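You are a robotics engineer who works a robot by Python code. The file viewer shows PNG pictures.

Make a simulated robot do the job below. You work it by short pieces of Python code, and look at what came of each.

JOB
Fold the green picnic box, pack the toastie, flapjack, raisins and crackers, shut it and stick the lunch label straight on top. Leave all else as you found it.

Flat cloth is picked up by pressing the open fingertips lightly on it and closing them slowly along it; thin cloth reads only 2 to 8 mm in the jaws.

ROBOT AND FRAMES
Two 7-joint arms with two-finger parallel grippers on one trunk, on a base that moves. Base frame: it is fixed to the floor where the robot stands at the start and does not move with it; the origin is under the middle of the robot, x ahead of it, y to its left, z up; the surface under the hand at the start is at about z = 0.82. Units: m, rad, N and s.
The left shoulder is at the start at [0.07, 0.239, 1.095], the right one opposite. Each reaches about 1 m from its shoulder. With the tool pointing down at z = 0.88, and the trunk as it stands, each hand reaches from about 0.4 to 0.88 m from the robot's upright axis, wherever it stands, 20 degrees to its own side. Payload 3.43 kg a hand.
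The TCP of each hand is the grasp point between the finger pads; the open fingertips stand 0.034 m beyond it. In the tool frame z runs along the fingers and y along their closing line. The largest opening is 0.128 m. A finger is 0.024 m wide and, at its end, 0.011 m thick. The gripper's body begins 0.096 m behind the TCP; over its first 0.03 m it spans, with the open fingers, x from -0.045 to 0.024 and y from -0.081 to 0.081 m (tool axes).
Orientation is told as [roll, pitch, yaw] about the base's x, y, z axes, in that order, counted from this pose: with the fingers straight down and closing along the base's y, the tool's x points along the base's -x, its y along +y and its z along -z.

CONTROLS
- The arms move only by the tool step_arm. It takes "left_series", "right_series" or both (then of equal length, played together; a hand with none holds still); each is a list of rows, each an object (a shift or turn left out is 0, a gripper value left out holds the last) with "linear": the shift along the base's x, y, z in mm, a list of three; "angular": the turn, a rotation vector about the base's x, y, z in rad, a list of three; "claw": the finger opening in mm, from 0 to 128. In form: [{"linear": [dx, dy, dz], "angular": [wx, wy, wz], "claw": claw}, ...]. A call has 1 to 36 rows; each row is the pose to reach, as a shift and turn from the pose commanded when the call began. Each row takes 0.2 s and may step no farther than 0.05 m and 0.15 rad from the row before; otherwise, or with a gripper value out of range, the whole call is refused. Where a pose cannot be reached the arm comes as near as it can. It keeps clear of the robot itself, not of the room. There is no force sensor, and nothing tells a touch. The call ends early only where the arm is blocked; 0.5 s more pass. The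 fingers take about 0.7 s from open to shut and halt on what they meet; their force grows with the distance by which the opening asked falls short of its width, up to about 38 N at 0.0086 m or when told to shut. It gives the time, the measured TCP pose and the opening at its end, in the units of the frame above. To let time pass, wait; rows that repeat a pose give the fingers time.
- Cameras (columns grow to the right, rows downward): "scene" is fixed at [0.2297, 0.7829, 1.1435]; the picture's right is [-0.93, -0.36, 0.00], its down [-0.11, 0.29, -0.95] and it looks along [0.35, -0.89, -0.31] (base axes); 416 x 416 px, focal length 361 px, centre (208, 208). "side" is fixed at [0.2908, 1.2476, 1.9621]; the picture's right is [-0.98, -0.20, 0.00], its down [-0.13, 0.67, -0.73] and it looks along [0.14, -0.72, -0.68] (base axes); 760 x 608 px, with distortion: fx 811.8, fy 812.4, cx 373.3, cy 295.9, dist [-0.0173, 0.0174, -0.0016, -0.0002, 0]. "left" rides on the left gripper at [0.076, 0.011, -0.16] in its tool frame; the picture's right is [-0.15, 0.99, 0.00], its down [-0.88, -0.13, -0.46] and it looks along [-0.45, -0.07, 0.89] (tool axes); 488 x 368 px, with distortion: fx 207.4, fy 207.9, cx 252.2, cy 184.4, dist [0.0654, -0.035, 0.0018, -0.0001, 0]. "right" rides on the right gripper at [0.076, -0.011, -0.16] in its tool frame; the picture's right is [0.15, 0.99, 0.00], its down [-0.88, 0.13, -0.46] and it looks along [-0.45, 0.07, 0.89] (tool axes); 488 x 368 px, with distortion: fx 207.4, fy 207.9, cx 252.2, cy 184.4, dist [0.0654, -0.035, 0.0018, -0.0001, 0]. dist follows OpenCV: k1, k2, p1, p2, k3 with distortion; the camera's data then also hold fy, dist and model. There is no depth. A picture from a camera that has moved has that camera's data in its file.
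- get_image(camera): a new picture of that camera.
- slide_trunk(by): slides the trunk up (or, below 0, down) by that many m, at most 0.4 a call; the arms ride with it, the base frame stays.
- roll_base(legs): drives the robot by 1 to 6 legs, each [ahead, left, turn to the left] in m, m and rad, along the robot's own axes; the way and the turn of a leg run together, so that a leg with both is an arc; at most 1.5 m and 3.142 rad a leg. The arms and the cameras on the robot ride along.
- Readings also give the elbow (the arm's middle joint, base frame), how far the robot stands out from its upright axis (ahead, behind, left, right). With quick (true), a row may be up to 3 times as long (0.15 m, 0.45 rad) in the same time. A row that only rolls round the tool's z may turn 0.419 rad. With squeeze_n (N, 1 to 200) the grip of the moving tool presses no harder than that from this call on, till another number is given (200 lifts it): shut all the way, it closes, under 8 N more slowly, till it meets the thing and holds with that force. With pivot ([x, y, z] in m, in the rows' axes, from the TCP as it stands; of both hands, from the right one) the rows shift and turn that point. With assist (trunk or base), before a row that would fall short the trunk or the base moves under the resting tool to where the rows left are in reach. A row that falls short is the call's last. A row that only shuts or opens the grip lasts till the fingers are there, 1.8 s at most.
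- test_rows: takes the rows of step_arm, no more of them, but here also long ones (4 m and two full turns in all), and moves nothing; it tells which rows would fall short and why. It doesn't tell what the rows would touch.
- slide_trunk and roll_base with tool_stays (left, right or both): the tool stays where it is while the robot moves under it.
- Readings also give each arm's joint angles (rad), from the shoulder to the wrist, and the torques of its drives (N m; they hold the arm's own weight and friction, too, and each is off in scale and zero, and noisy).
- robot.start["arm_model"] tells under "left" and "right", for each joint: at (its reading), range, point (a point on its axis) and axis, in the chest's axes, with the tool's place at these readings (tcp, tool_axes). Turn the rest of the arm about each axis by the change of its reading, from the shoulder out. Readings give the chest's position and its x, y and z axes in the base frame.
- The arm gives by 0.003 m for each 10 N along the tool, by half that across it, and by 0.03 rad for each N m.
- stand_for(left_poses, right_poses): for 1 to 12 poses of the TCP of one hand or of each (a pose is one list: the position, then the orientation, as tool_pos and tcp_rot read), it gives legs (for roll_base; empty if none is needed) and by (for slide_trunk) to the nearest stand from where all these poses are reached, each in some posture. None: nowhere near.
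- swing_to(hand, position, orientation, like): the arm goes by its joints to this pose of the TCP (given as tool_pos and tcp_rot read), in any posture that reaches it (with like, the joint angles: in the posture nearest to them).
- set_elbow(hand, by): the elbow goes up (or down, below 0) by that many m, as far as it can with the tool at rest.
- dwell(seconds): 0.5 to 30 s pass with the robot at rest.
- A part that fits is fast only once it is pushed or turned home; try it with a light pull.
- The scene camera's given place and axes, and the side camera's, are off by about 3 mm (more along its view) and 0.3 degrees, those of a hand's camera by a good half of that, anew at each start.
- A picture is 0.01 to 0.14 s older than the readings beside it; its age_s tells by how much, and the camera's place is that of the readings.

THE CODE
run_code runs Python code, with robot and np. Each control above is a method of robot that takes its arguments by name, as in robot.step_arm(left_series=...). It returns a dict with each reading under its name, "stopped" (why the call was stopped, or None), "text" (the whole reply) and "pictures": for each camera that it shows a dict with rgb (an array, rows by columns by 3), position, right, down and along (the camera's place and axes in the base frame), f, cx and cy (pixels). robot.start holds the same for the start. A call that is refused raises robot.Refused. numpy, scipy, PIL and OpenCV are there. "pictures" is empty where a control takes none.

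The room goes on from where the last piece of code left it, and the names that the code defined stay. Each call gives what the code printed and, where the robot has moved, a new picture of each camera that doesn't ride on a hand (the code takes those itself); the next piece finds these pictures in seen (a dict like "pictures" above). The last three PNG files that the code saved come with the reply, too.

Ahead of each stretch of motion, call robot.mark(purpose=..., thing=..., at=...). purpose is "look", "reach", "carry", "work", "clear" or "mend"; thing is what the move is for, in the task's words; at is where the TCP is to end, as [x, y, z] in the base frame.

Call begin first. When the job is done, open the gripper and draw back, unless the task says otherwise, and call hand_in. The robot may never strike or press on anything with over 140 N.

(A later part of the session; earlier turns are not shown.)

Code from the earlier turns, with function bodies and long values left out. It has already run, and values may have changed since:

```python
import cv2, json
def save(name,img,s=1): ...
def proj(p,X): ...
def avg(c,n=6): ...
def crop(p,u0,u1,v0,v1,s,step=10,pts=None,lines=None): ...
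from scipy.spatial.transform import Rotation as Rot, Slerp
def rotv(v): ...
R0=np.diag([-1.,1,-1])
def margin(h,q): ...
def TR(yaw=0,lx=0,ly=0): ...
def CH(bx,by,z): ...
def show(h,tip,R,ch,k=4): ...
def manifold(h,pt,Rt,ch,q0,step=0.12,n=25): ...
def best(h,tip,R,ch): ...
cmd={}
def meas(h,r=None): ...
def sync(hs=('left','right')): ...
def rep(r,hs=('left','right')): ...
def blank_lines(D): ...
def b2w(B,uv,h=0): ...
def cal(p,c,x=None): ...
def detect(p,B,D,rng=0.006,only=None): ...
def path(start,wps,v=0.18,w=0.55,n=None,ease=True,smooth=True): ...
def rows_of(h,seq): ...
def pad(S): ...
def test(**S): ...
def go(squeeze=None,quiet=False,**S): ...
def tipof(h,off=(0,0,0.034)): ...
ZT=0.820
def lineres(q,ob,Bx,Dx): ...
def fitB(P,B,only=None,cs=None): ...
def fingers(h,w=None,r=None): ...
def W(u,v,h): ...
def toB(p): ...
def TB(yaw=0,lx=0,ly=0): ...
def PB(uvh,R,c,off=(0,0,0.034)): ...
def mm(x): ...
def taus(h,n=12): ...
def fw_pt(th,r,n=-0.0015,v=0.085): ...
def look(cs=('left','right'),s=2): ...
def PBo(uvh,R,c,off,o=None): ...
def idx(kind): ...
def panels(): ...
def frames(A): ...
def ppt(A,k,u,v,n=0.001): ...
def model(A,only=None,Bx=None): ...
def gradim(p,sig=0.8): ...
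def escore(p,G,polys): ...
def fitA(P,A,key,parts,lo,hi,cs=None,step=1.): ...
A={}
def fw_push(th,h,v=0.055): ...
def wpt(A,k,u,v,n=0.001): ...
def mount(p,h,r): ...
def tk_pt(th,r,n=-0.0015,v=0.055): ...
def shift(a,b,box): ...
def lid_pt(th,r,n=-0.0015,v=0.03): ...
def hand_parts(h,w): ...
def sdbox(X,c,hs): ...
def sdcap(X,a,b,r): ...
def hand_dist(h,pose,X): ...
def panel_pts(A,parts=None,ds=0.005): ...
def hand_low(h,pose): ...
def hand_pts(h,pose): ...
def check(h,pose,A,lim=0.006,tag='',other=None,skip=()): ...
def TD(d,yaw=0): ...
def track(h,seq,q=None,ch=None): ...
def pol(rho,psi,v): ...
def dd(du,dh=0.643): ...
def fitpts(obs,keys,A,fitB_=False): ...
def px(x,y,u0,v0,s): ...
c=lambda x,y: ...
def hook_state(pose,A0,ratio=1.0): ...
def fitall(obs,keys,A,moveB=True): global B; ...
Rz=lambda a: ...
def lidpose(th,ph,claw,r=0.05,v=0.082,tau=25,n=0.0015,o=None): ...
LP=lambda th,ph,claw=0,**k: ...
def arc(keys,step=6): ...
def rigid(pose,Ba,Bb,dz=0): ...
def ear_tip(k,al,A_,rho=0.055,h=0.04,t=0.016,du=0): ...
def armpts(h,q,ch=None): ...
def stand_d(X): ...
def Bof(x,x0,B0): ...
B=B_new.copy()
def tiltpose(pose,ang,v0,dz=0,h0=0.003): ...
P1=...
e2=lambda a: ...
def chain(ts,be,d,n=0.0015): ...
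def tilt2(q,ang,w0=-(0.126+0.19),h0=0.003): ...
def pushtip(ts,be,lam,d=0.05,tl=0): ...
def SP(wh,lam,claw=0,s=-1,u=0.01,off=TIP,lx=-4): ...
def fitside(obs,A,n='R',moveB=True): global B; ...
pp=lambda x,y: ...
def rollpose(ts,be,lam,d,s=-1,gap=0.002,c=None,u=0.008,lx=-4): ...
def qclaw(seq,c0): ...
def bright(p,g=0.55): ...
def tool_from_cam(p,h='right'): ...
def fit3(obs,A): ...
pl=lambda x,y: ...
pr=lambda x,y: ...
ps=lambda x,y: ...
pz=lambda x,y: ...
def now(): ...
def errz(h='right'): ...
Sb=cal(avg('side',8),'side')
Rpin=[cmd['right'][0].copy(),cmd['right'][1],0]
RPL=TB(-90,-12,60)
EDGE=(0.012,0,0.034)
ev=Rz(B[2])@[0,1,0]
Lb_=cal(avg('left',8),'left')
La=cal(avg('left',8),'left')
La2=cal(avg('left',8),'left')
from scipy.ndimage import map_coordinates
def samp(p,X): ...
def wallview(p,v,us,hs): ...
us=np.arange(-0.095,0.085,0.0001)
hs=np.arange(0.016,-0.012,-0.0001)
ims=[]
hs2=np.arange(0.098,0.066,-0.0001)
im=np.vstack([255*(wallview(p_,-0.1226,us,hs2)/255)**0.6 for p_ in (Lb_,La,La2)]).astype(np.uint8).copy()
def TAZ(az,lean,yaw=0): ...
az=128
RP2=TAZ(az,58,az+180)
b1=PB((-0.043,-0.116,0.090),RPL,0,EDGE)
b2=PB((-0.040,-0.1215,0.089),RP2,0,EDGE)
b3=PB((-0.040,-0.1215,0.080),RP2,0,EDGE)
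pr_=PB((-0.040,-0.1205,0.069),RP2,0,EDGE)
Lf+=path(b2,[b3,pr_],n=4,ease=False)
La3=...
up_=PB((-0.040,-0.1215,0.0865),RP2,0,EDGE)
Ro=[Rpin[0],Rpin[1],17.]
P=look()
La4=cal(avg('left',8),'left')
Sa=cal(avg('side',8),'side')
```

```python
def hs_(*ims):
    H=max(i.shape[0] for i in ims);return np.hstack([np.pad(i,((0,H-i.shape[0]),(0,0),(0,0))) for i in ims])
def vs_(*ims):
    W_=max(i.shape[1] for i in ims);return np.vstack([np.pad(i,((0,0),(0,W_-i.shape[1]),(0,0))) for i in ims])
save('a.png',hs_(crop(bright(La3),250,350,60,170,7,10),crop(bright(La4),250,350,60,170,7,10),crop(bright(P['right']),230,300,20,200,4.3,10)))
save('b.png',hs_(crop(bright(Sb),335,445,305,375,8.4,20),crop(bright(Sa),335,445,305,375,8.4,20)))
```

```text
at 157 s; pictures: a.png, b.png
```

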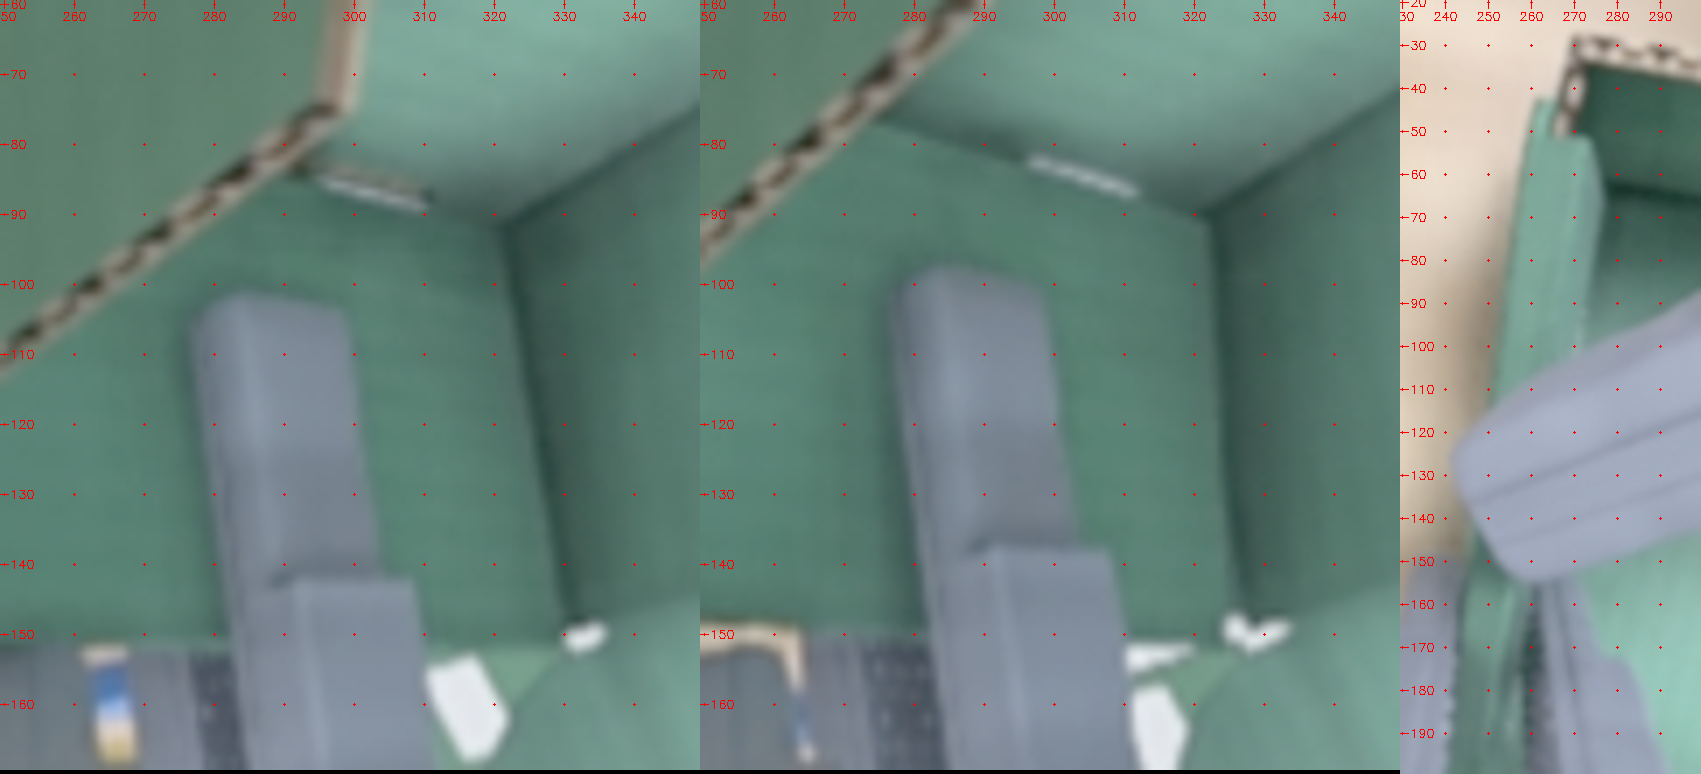

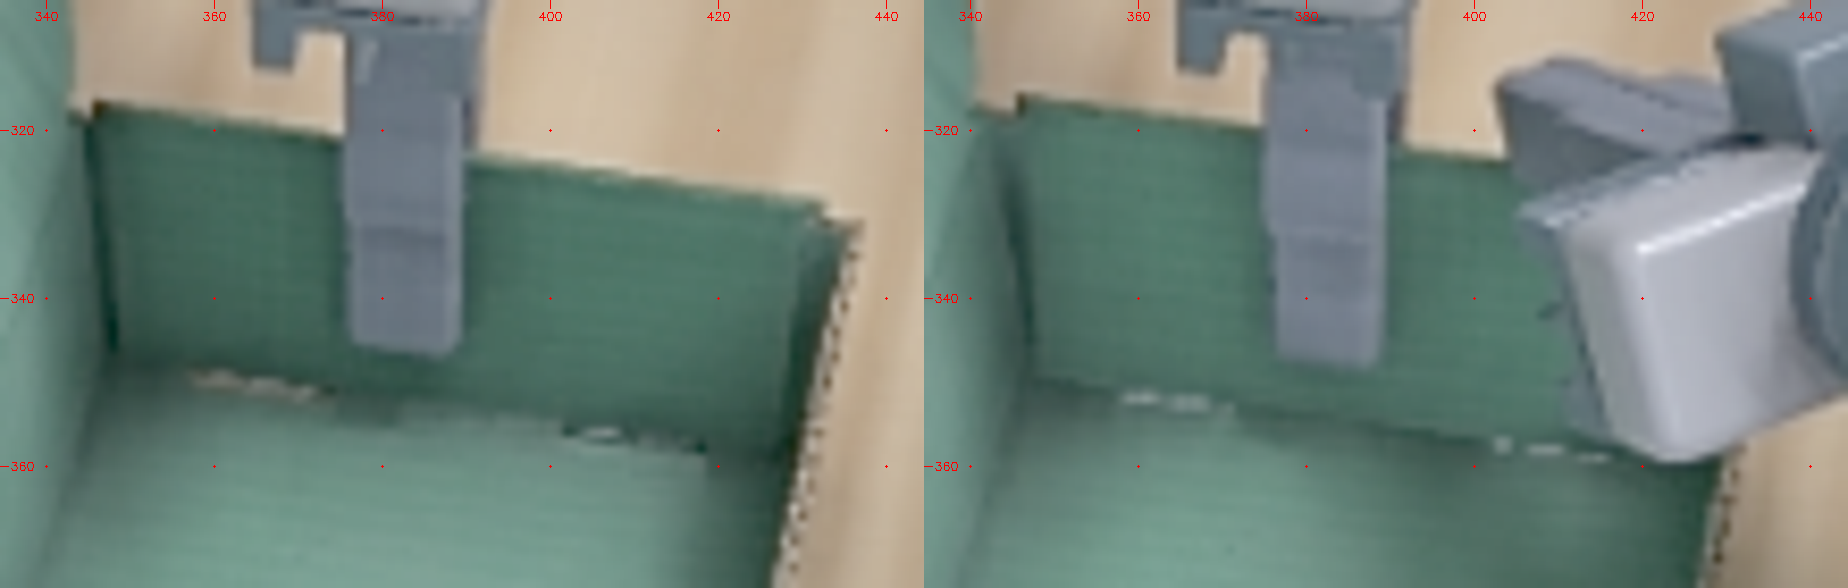

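```python
pr_=PB((-0.040,-0.1225,0.0755),RP2,0,EDGE)
robot.mark(purpose='work',thing='tabs of the right inner wall',at=pr_[0].tolist())
go(left=path(cmd['left'],[pr_],n=3))
L5=cal(avg('left',8),'left');R5=cal(avg('right',4),'right');print(toB(tipof('left',EDGE)).round(4),toB(tipof('right')).round(4))
r0=cmd['right']
go(right=[[r0[0]-ev*0.0009*i,r0[1],17.] for i in range(1,7)])
P=look();L6=cal(avg('left',8),'left');Sa=cal(avg('side',8),'side')
print(toB(tipof('left',EDGE)).round(4),toB(tipof('right')).round(4))
save('a.png',hs_(crop(bright(L5),250,350,60,170,7,10),crop(bright(L6),250,350,60,170,7,10),crop(bright(P['right']),230,300,20,200,4.3,10)))
save('b.png',hs_(crop(bright(Sb),335,445,305,375,8.4,20),crop(bright(Sa),335,445,305,375,8.4,20)))
```

```text
left [0.4212, 0.2102, 0.9302] open 0.0 err mm [-0.7  2.6  6.5] rot [-0.011 -0.009  0.007] 
    q [-0.07  0.63 -0.68  2.4   0.38 -0.87  0.08] elbow [0.092 0.627 0.977] tau [-1.3   8.96 -2.25  1.66  0.5  -1.58  0.01]
right [0.4848, 0.189, 0.8872] open 17.1 err mm [ 0.9 -0.9 -0.3] rot [-0.002  0.006  0.003] 
    q [ 0.91  0.2  -1.36  1.83  0.95 -1.77  1.48] elbow [ 0.429 -0.141  1.078] tau [28.26 -4.15  7.7   5.62  0.01  0.67  0.31]
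  t 158.3 base [0.019, 0.1555, 0.004] chest [0.0219, 0.1524, 1.3347]
[-0.04  -0.12   0.082] [ 0.009 -0.124  0.033]
left [0.4211, 0.2087, 0.93] open 0.0 err mm [-0.8  1.1  6.3] rot [-0.012 -0.007  0.005] 
    q [-0.07  0.63 -0.68  2.4   0.38 -0.87  0.08] elbow [0.089 0.625 0.977] tau [ 0.25  9.06 -0.23  1.83  0.19 -1.65 -0.16]
right [0.4833, 0.1857, 0.8869] open 16.3 err mm [-0.6  1.2 -0.6] rot [-0.     0.004  0.001] 
    q [ 0.91  0.21 -1.36  1.84  0.95 -1.77  1.48] elbow [ 0.427 -0.145  1.076] tau [27.65  0.59  8.05  5.49  0.13 -0.38  0.38]
  t 159.9 base [0.019, 0.1555, 0.004] chest [0.0224, 0.1527, 1.3345]
[-0.041 -0.122  0.082] [ 0.007 -0.127  0.033]
at 160 s; pictures: scene, side, a.png, b.png
```

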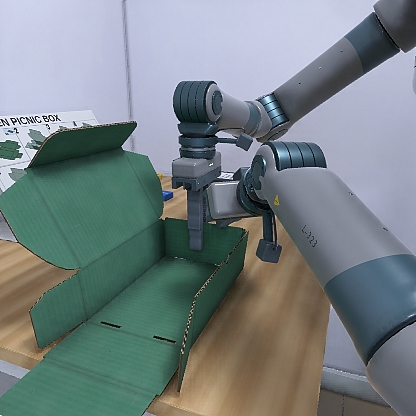

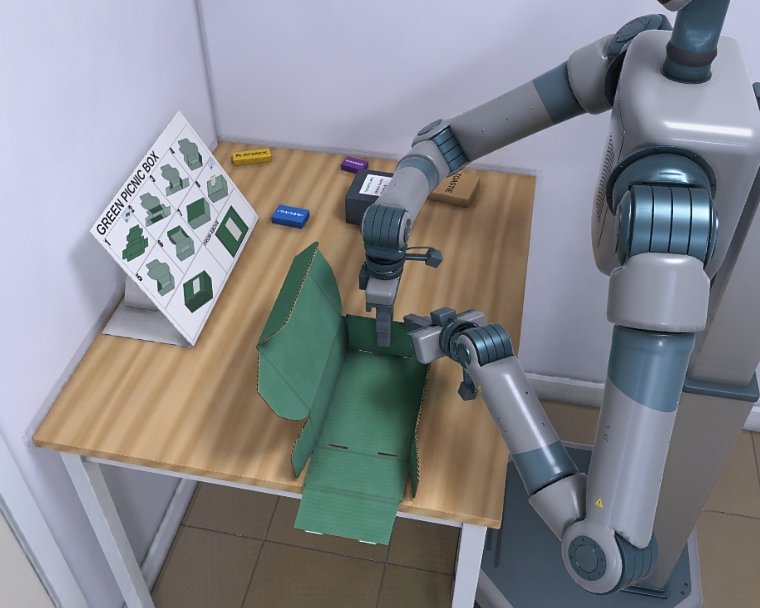

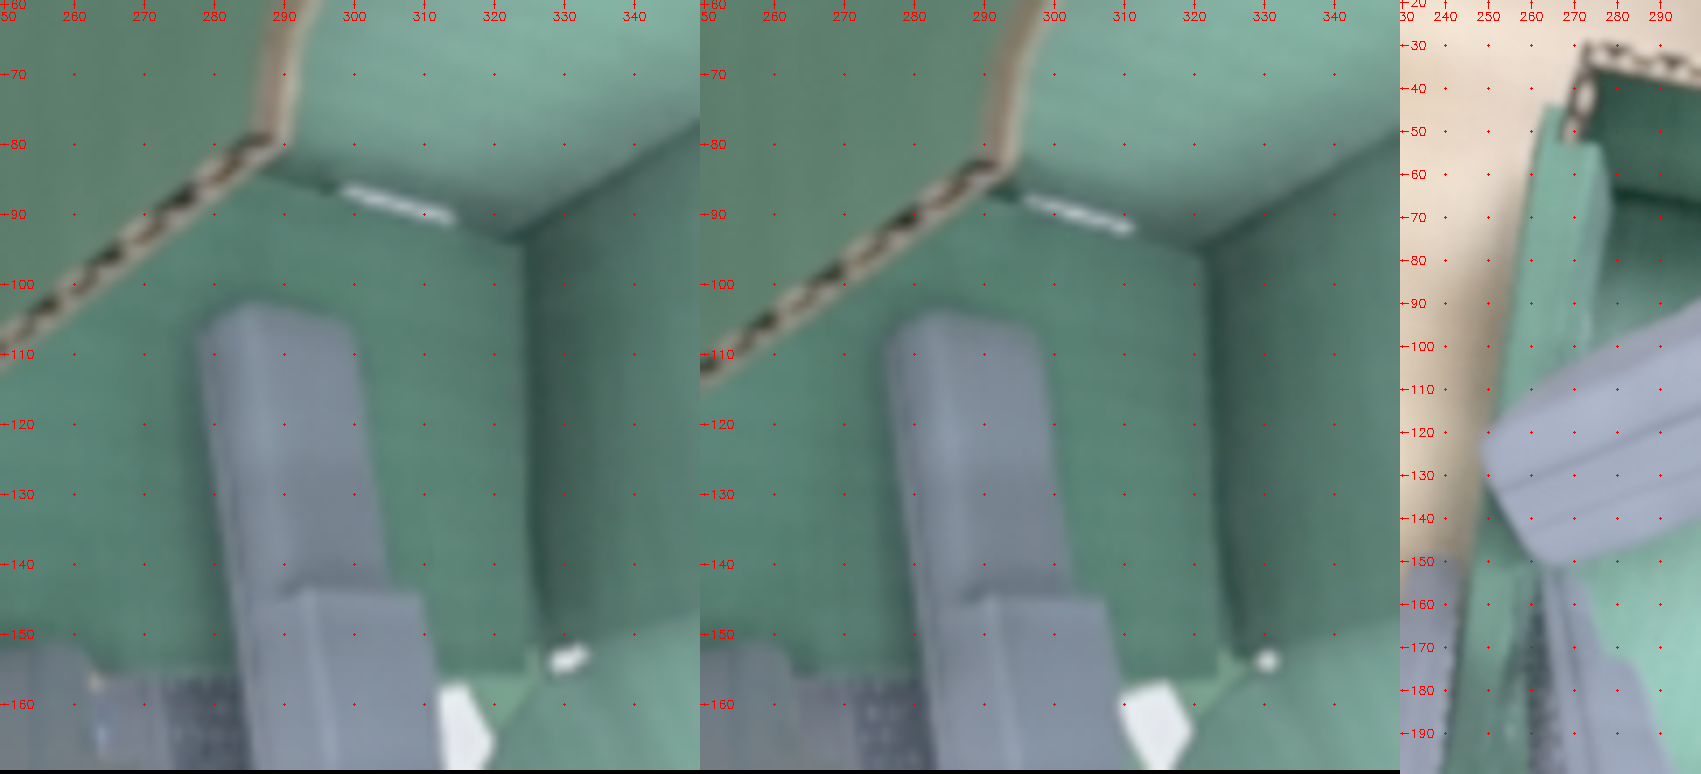

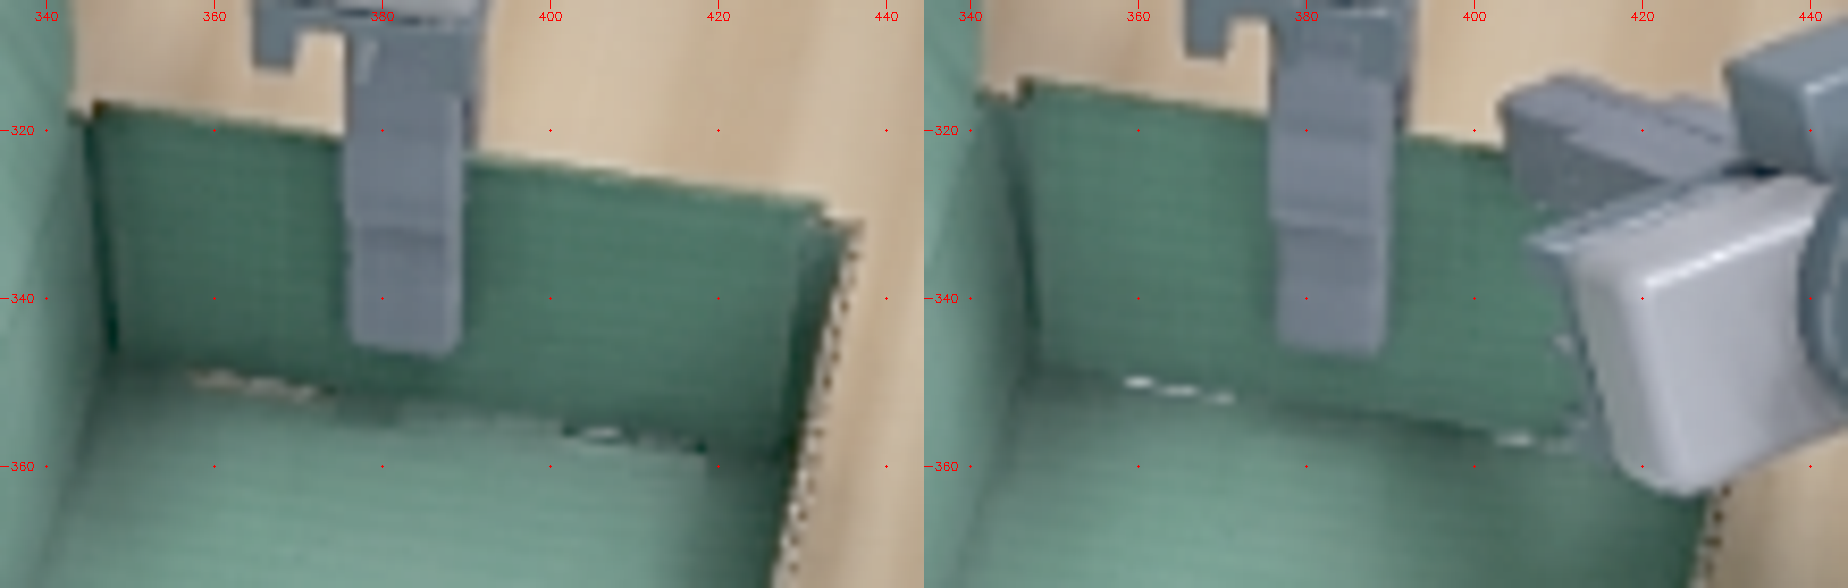

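```python
Rp2=PB((0.008,-0.1255,0.0332),TB(0,0,0),0)
robot.mark(purpose='work',thing='tabs of the right inner wall',at=Rp2[0].tolist())
go(right=[[Rp2[0],Rp2[1],17.],Rp2],squeeze=12)
P=look();L7=cal(avg('left',8),'left');Sa=cal(avg('side',8),'side')
print(toB(tipof('left',EDGE)).round(4),toB(tipof('right')).round(4))
save('a.png',hs_(crop(bright(L6),250,350,60,170,7,10),crop(bright(L7),250,350,60,170,7,10),crop(bright(P['right']),230,300,20,200,4.3,10)))
save('b.png',hs_(crop(bright(Sb),335,445,305,375,8.4,20),crop(bright(Sa),335,445,305,375,8.4,20)))
```

```text
left [0.4197, 0.2109, 0.9298] open 0.0 err mm [-2.2  3.3  6.1] rot [-0.008 -0.007  0.005] 
    q [-0.07  0.63 -0.68  2.41  0.38 -0.87  0.08] elbow [0.089 0.627 0.977] tau [ 0.78  6.54 -2.17  1.52  0.76 -1.21 -0.13]
right [0.4842, 0.1853, 0.8869] open 8.6 err mm [ 0.3 -2.1 -0.3] rot [-0.005  0.003  0.002] 
    q [ 0.91  0.21 -1.36  1.83  0.95 -1.77  1.48] elbow [ 0.429 -0.146  1.08 ] tau [28.86 -7.23  8.76  5.1  -0.01  1.6   0.32]
  t 160.9 base [0.0189, 0.1554, 0.004] chest [0.0219, 0.152, 1.3345]
[-0.042 -0.119  0.082] [ 0.008 -0.128  0.033]
at 161 s; pictures: scene, side, a.png, b.png
```

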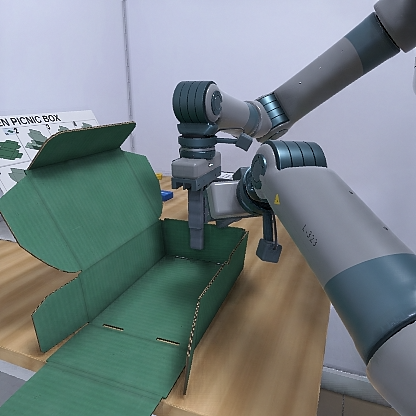

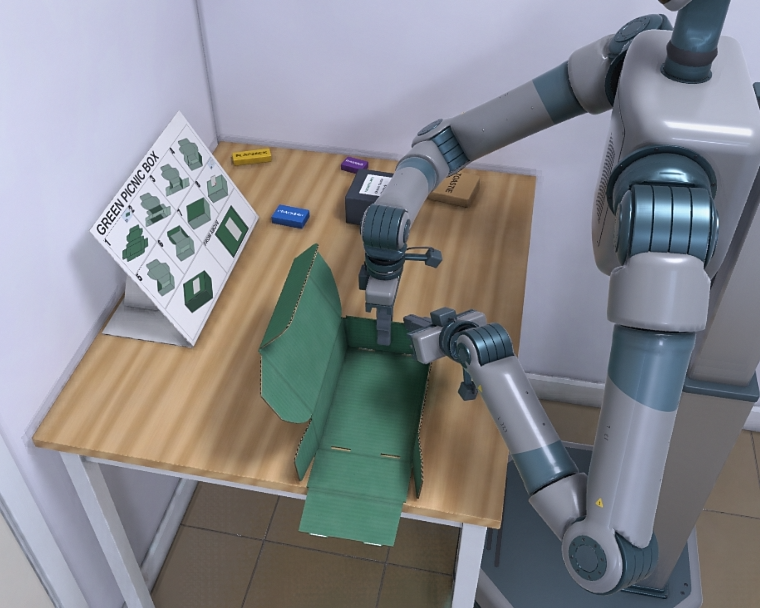

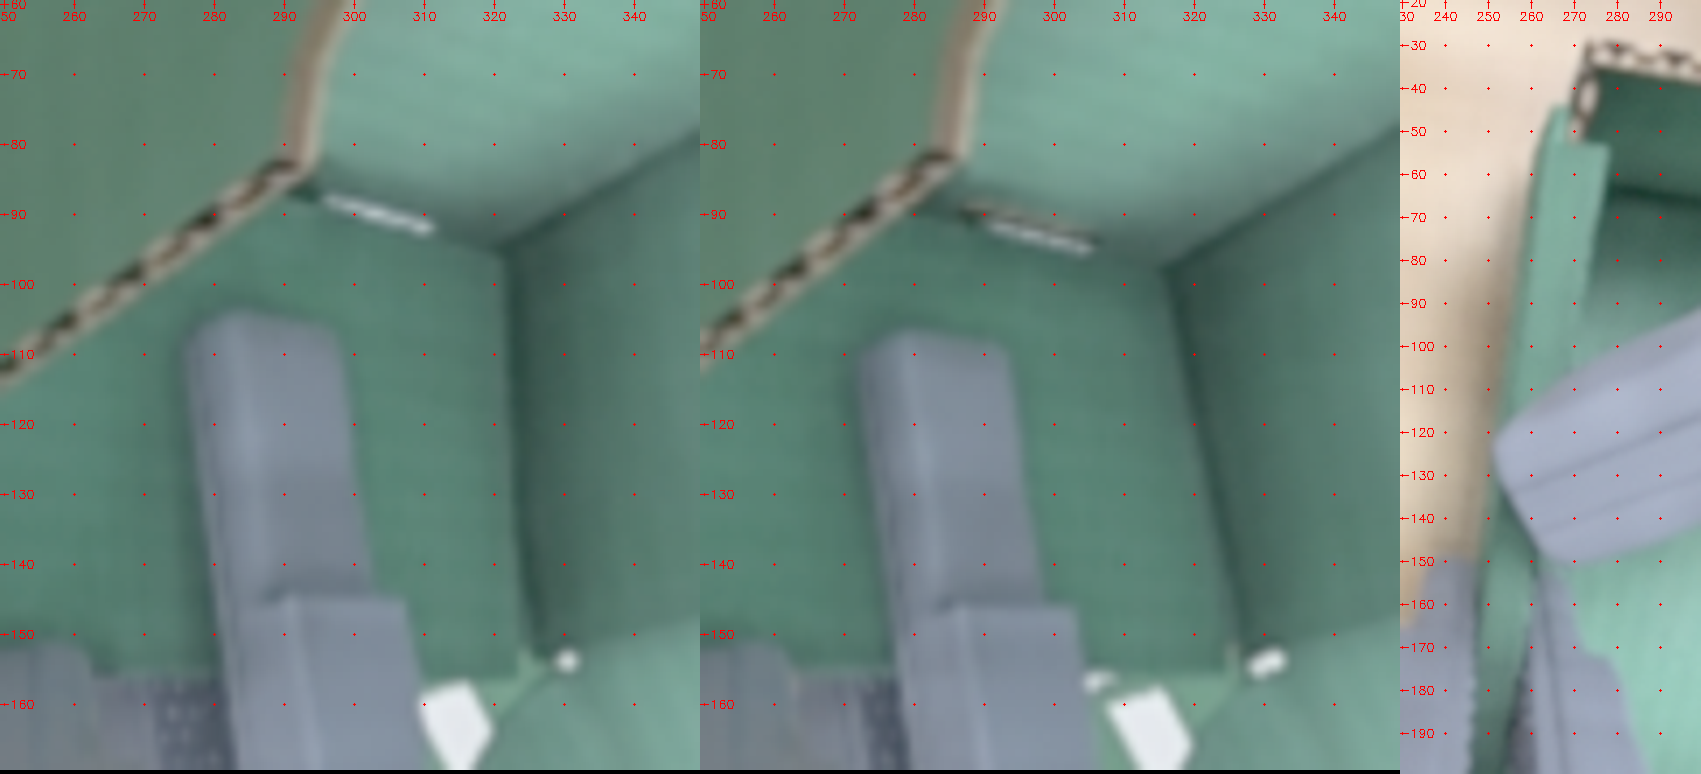

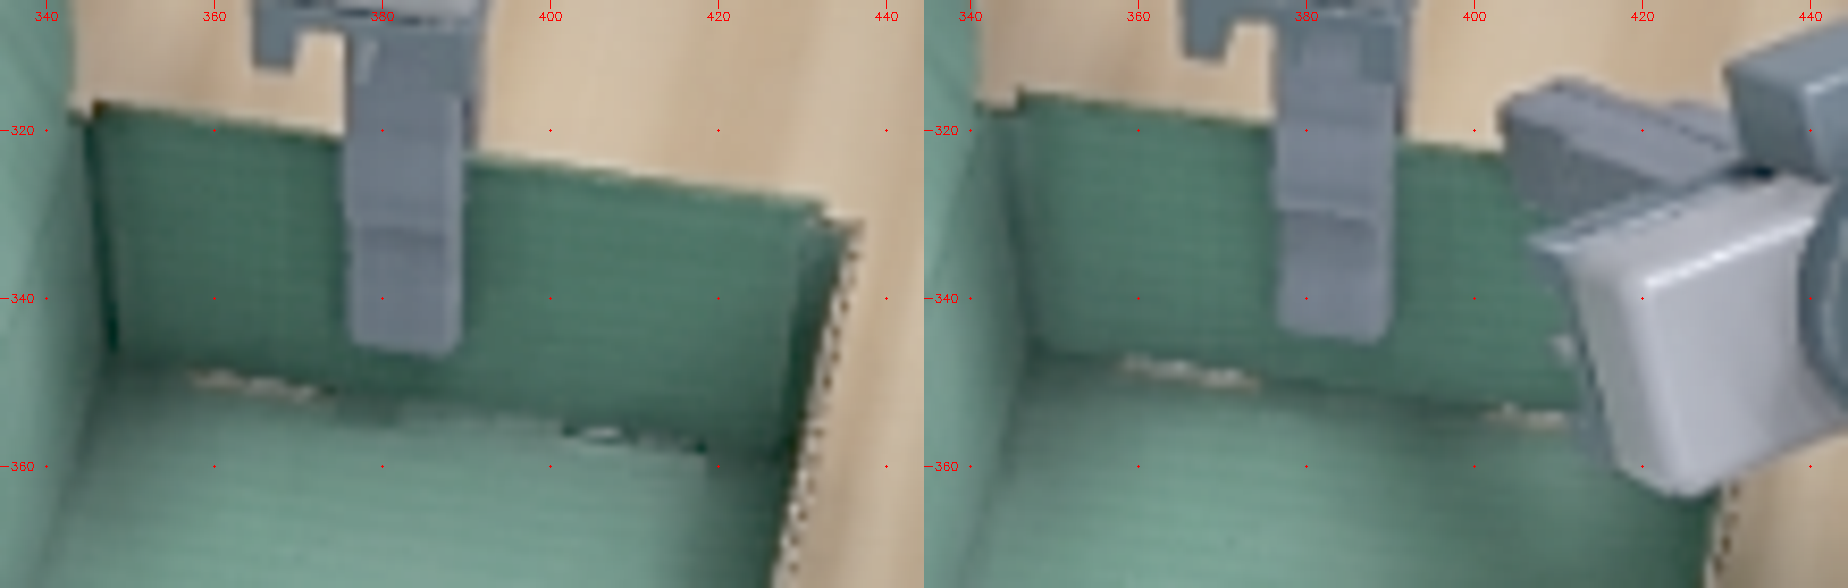

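```python
RP3=RP2@rotv([0,0,np.radians(21)])
if RP3[2,1]>0: RP3=RP2@rotv([0,0,np.radians(-21)])
print(RP3.round(2))
c1=PB((-0.040,-0.1225,0.0865),RP2,0,EDGE);c2=PB((-0.040,-0.1243,0.0865),RP3,0,EDGE);c3=PB((-0.040,-0.1243,0.080),RP3,0,EDGE);pr_=PB((-0.040,-0.1245,0.0675),RP3,0,EDGE)
Lf=path(cmd['left'],[c1,c2],v=0.06,w=0.6,ease=False);Lp=path(c2,[c3,pr_],n=4,ease=False)
for x in Lf[-1:]+Lp[-1:]: check('left',x,A,lim=0.02,tag=str(toB(x[0]+x[1]@EDGE).round(3)),other=[Rp2[0],Rp2[1],9],skip=('efR','outR','rolR','innR'))
Rp2=PB((0.008,-0.1265,0.0332),TB(0,0,0),0)
if test(left=Lf+Lp):
    robot.mark(purpose='work',thing='top of the right inner wall',at=pr_[0].tolist())
    go(left=Lf+Lp,right=[Rp2],squeeze=8)
    P=look();L8=cal(avg('left',8),'left');Sa=cal(avg('side',8),'side')
    print(toB(tipof('left',EDGE)).round(4),toB(tipof('right')).round(4))
    save('a.png',hs_(crop(bright(L8),190,370,40,170,6,10),crop(bright(P['right']),230,330,20,200,4.3,10,lines=fingers('left'))))
    save('b.png',hs_(crop(bright(Sb),335,445,305,375,8.4,20),crop(bright(Sa),335,445,305,375,8.4,20)))
```

```text
[[-0.59  0.61  0.53]
 [ 0.16  0.73 -0.66]
 [-0.79 -0.3  -0.53]]
[-0.04  -0.124  0.086] tip+/OTHER 18; tip-/OTHER 24
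[-0.04  -0.124  0.068] tip+/OTHER 17; tip-/OTHER 22
TEST 8 rows: every row is in reach
left [0.4228, 0.209, 0.9292] open 0.0 err mm [-2.2  0.4 14.2] rot [-0.027 -0.022  0.002] 
    q [-0.14  0.56 -0.57  2.39  0.47 -0.88  0.29] elbow [0.068 0.603 0.958] tau [-7.6  12.72 -3.47 -4.95 -0.34 -4.15 -0.22]
right [0.4842, 0.1867, 0.8871] open 8.6 err mm [ 0.3  0.3 -0.1] rot [-0.005  0.003  0.004] 
    q [ 0.91  0.2  -1.36  1.82  0.95 -1.77  1.47] elbow [ 0.428 -0.143  1.08 ] tau [24.79 -2.41  6.89  4.81  0.38  0.16  0.35]
  t 162.8 base [0.019, 0.1555, 0.005] chest [0.0208, 0.1542, 1.3345]
[-0.042 -0.125  0.083] [ 0.008 -0.126  0.033]
at 163 s; pictures: scene, side, a.png, b.png
```

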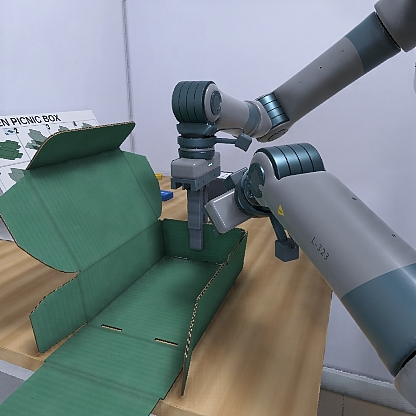

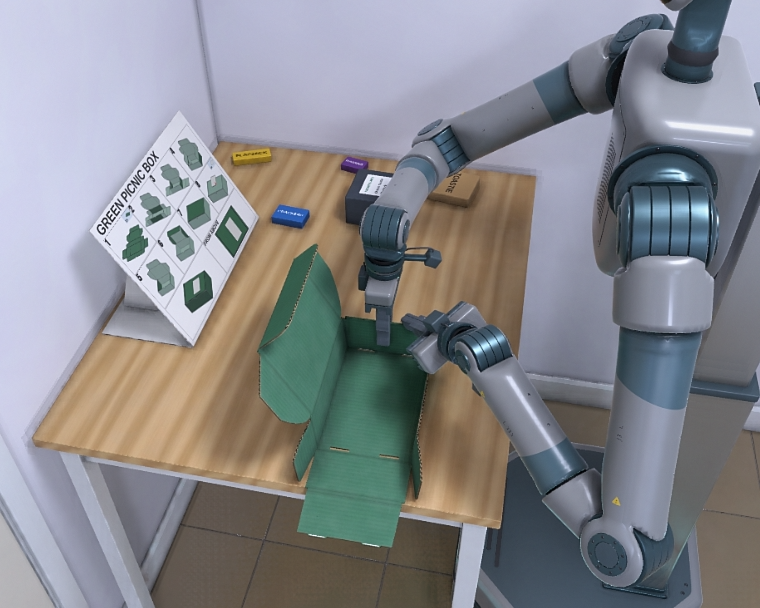

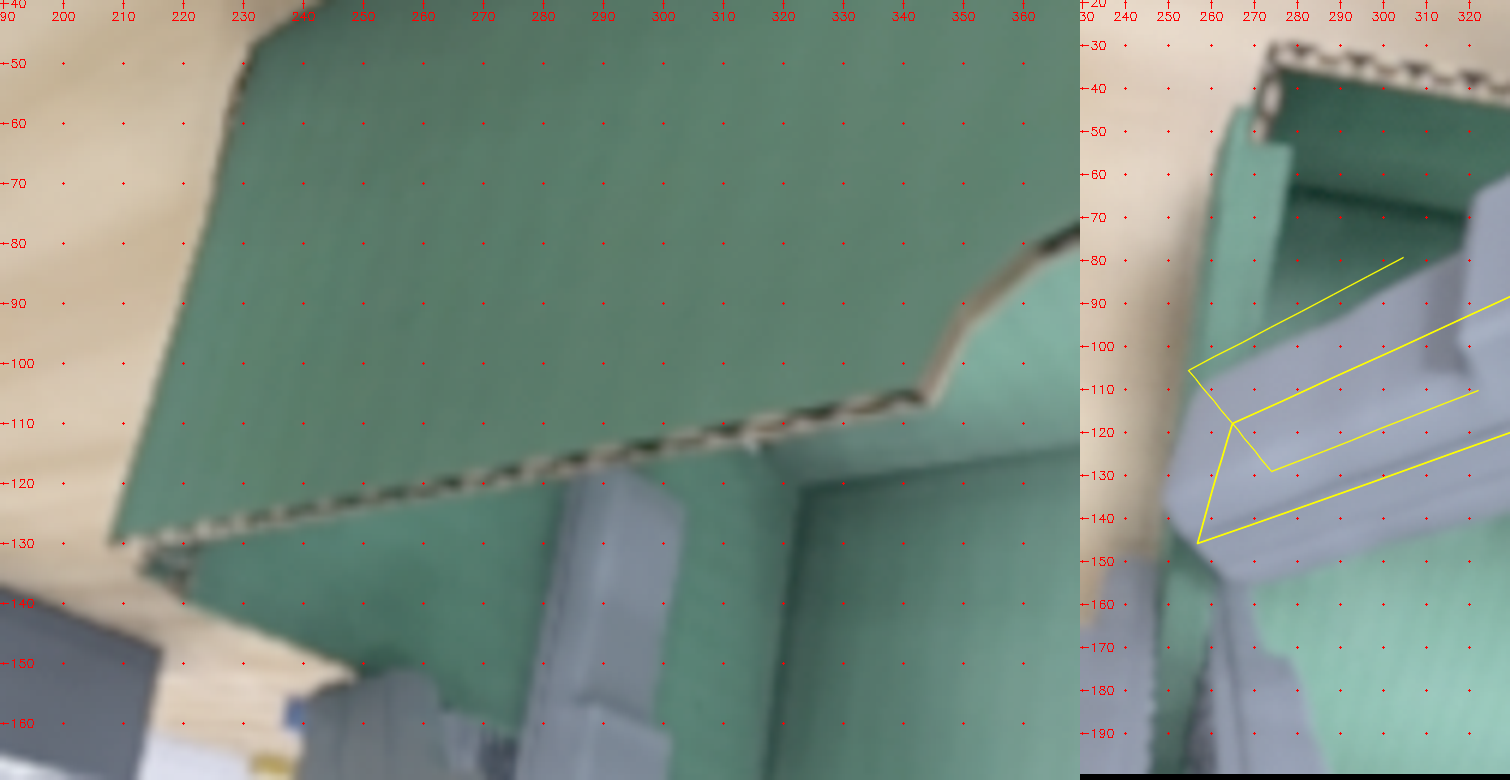

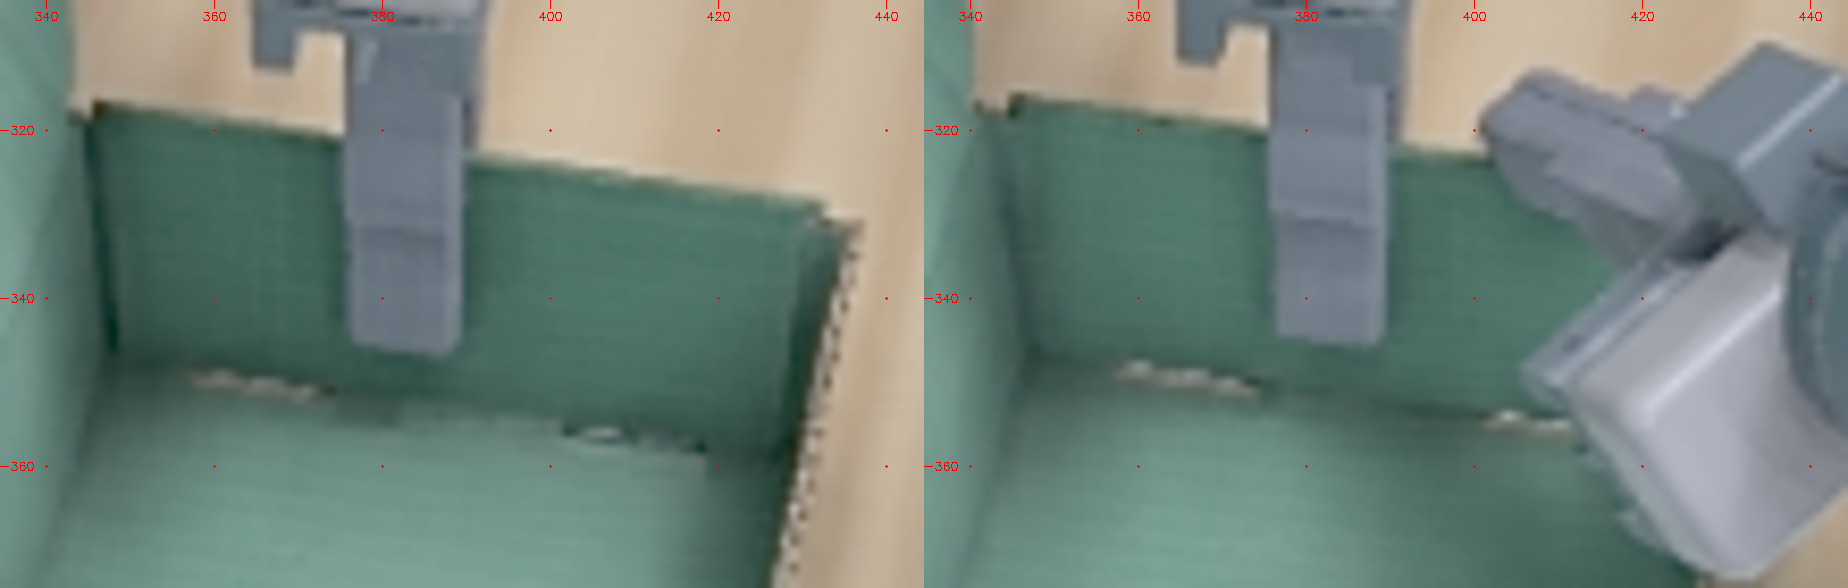

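```python
Sa=cal(avg('side',12),'side');Sc=cal(avg('scene',12),'scene');L8=cal(avg('left',12),'left');R8=cal(avg('right',12),'right')
us=np.arange(-0.095,0.085,0.0001);hs=np.arange(0.016,-0.012,-0.0001);hs2=np.arange(0.094,0.068,-0.0001)
g=lambda im,e=0.55:(255*(im/255)**e).astype(np.uint8)
save('a.png',np.vstack([g(wallview(Sb,-0.1186,us,hs)),g(wallview(Sa,-0.122,us,hs)),g(wallview(Sc,-0.122,us,hs))]))
save('b.png',np.vstack([g(wallview(La3,-0.1226,us,hs2)),g(wallview(L7,-0.1275,us,hs2)),g(wallview(L8,-0.1262,us,hs2))]))
save('c.png',hs_(crop(bright(L8),200,240,120,150,22,5),crop(bright(R8),250,290,25,70,14.6,5)))
```

```text
at 163 s; pictures: a.png, b.png, c.png
```

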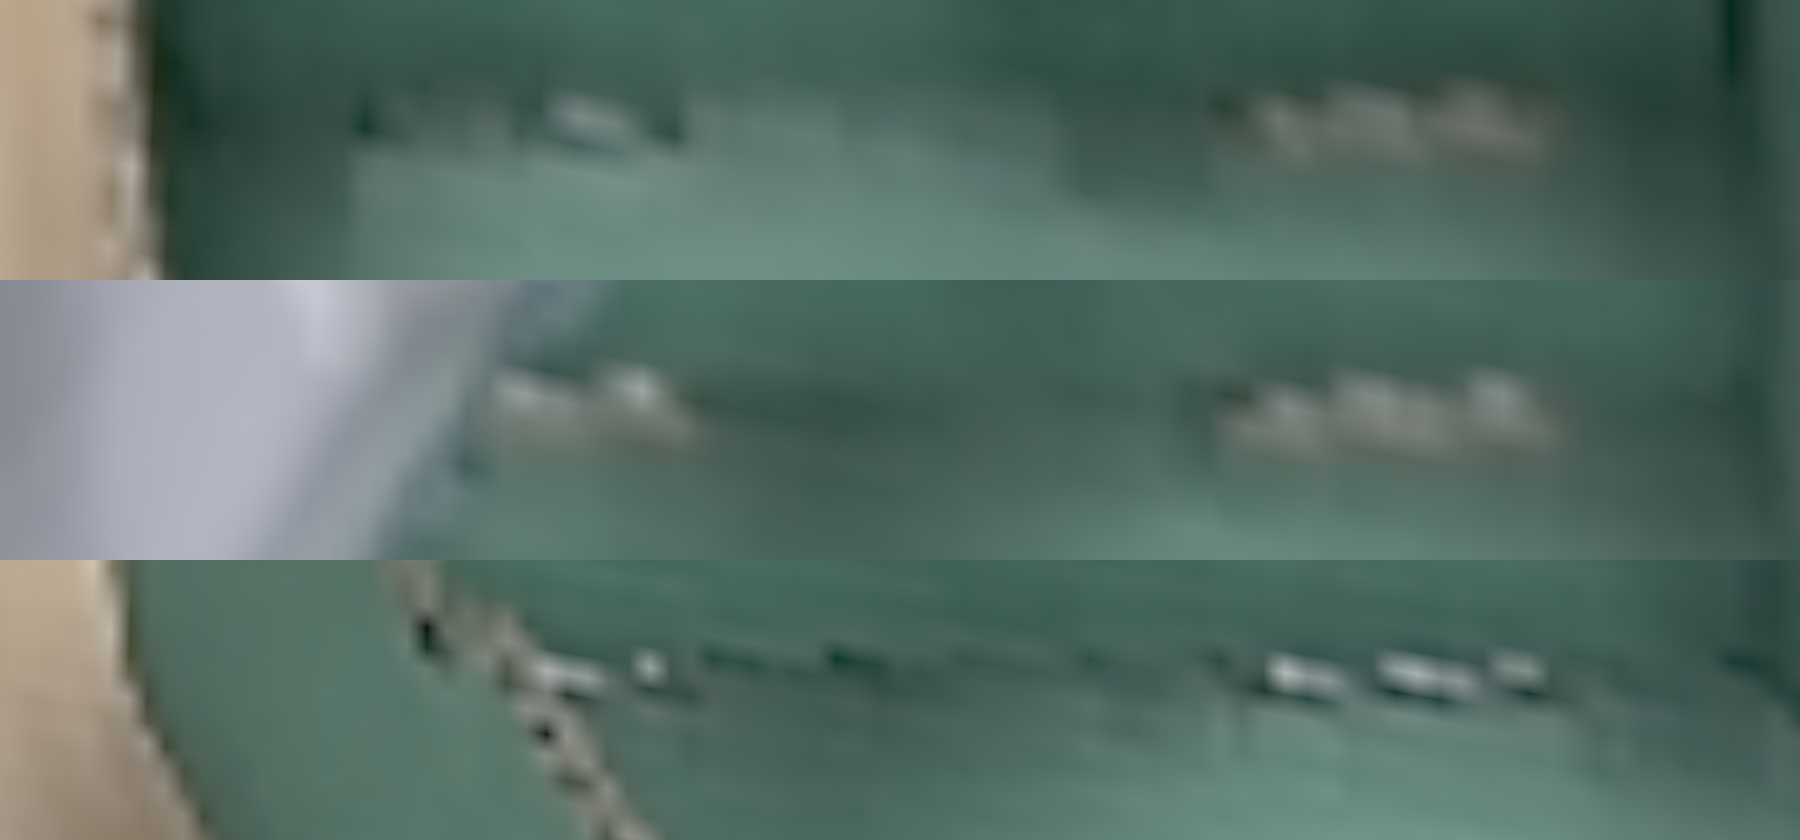

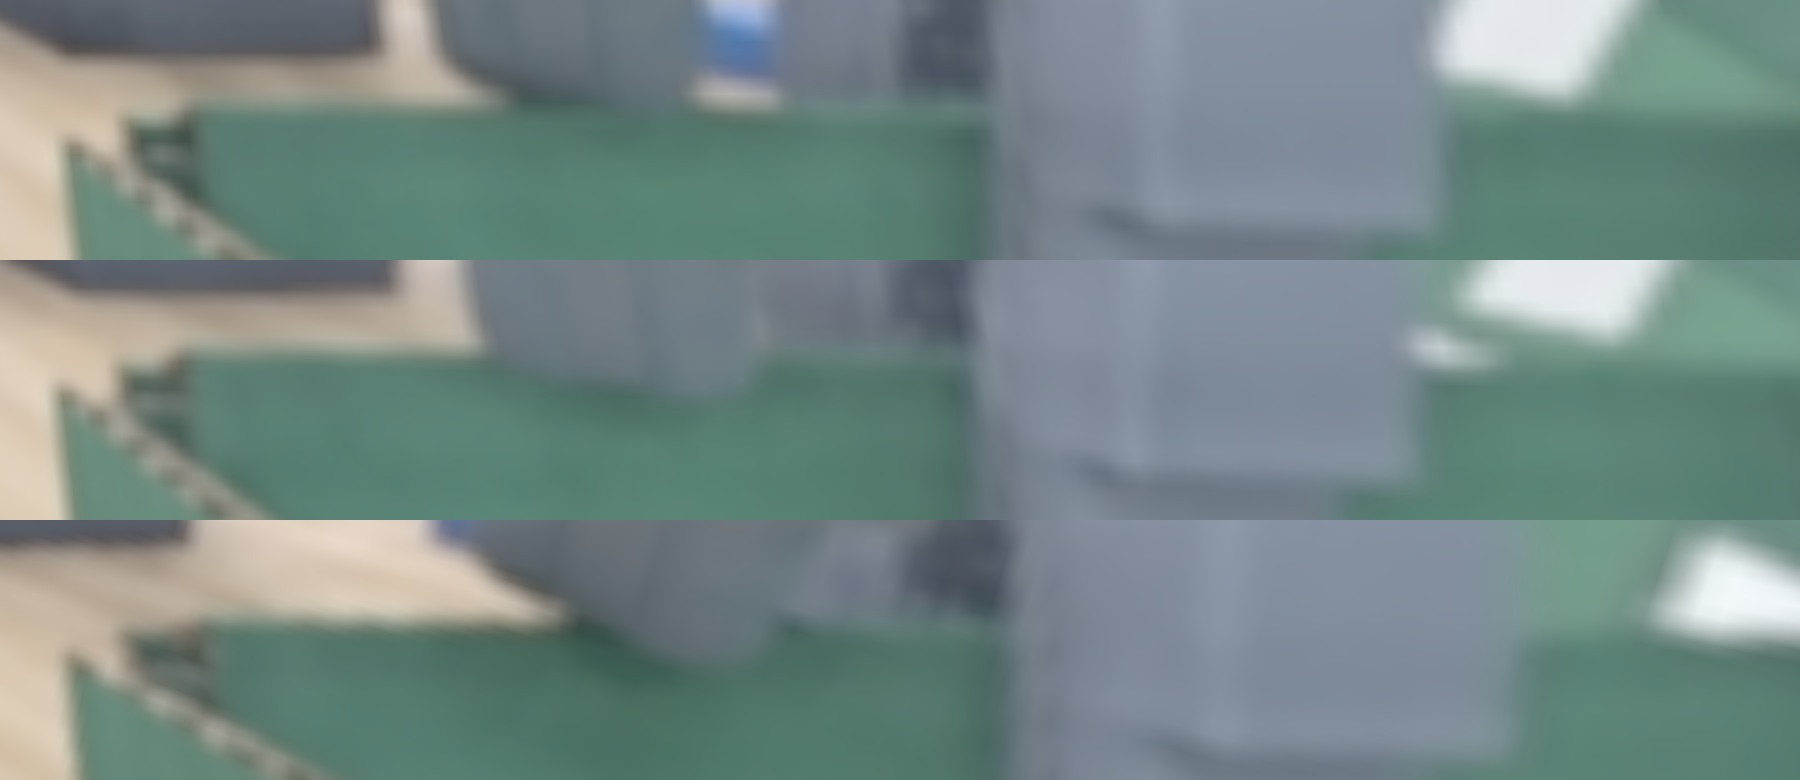

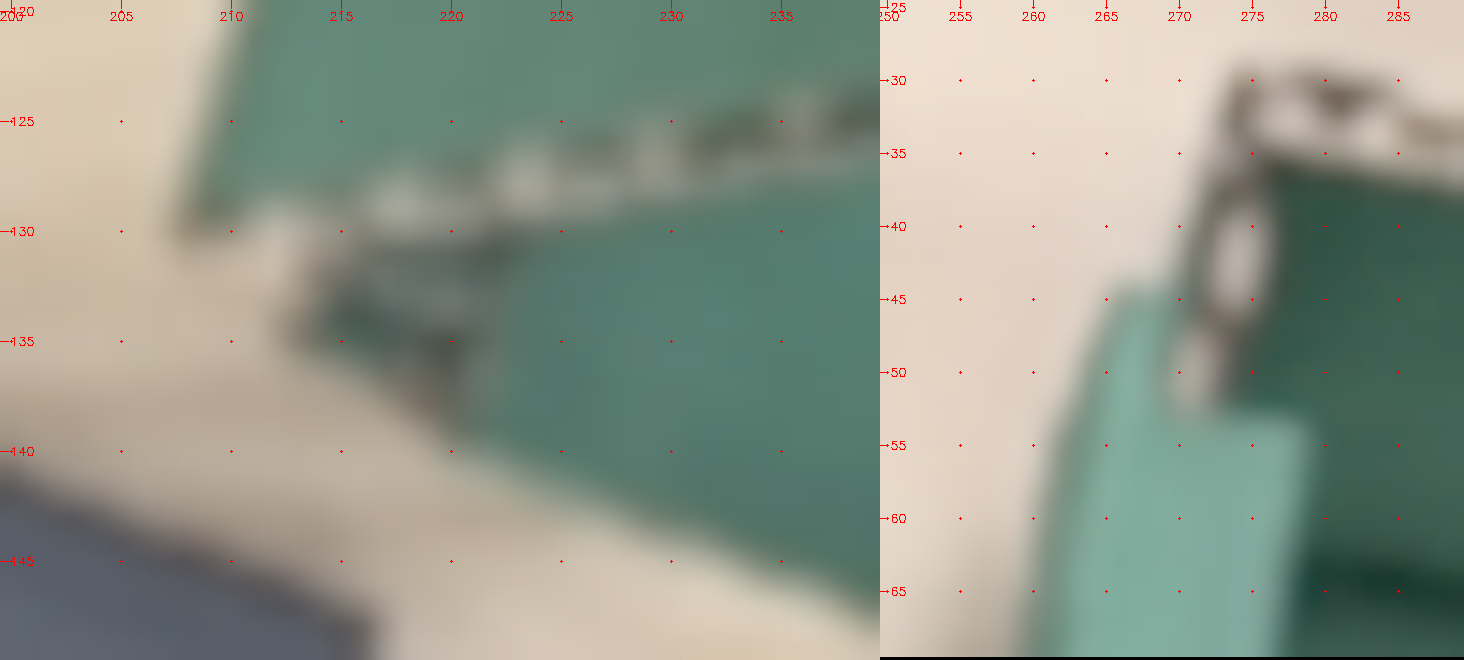

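```python
def floorview(p,Bx,us,vs,h=0.003):
    V,U=np.meshgrid(vs,us);c_,s_=np.cos(Bx[2]),np.sin(Bx[2]);X=np.stack([Bx[0]+c_*U-s_*V,Bx[1]+s_*U+c_*V,ZT+h+0*U],-1);return samp(p,X)
Bp=np.array([0.4778,0.3101,-0.0036])
for nm,p_ in (('P1 right',P1['right']),('P1 left',P1['left']),('R8',R8),('Lb_',Lb_)): print(nm,toB(p_['position']).round(3))
us_=np.arange(0.085,-0.085,-0.0002);vR=np.arange(-0.105,-0.30,-0.0002)
im=floorview(P1['right'],Bp,us_,vR);im=g(im,0.7).copy()
for v_ in np.arange(-0.11,-0.30,-0.01): x=int((vR[0]-v_)/0.0002);cv2.line(im,(x,0),(x,12),(255,0,0),1);cv2.putText(im,'%d'%round(-v_*1000),(x-12,24),0,0.4,(255,0,0),1)
vL=np.arange(0.14,0.10,-0.0002);im2=g(floorview(R8,B,us_,vL),0.7);im3=g(floorview(Sa,B,us_,vL),0.7);im4=g(floorview(P1['left'],Bp,us_,vL),0.7)
save('a.png',hs_(im,im2,im3,im4))
save('b.png',hs_(bright(P1['right'],0.7)['rgb'],bright(P1['left'],0.7)['rgb']),1.8)
```

```text
P1 right [-0.026 -0.212  0.178]
P1 left [0.142 0.288 0.133]
R8 [-0.064 -0.136  0.225]
Lb_ [-0.053  0.082  0.139]
at 163 s; pictures: a.png, b.png
```

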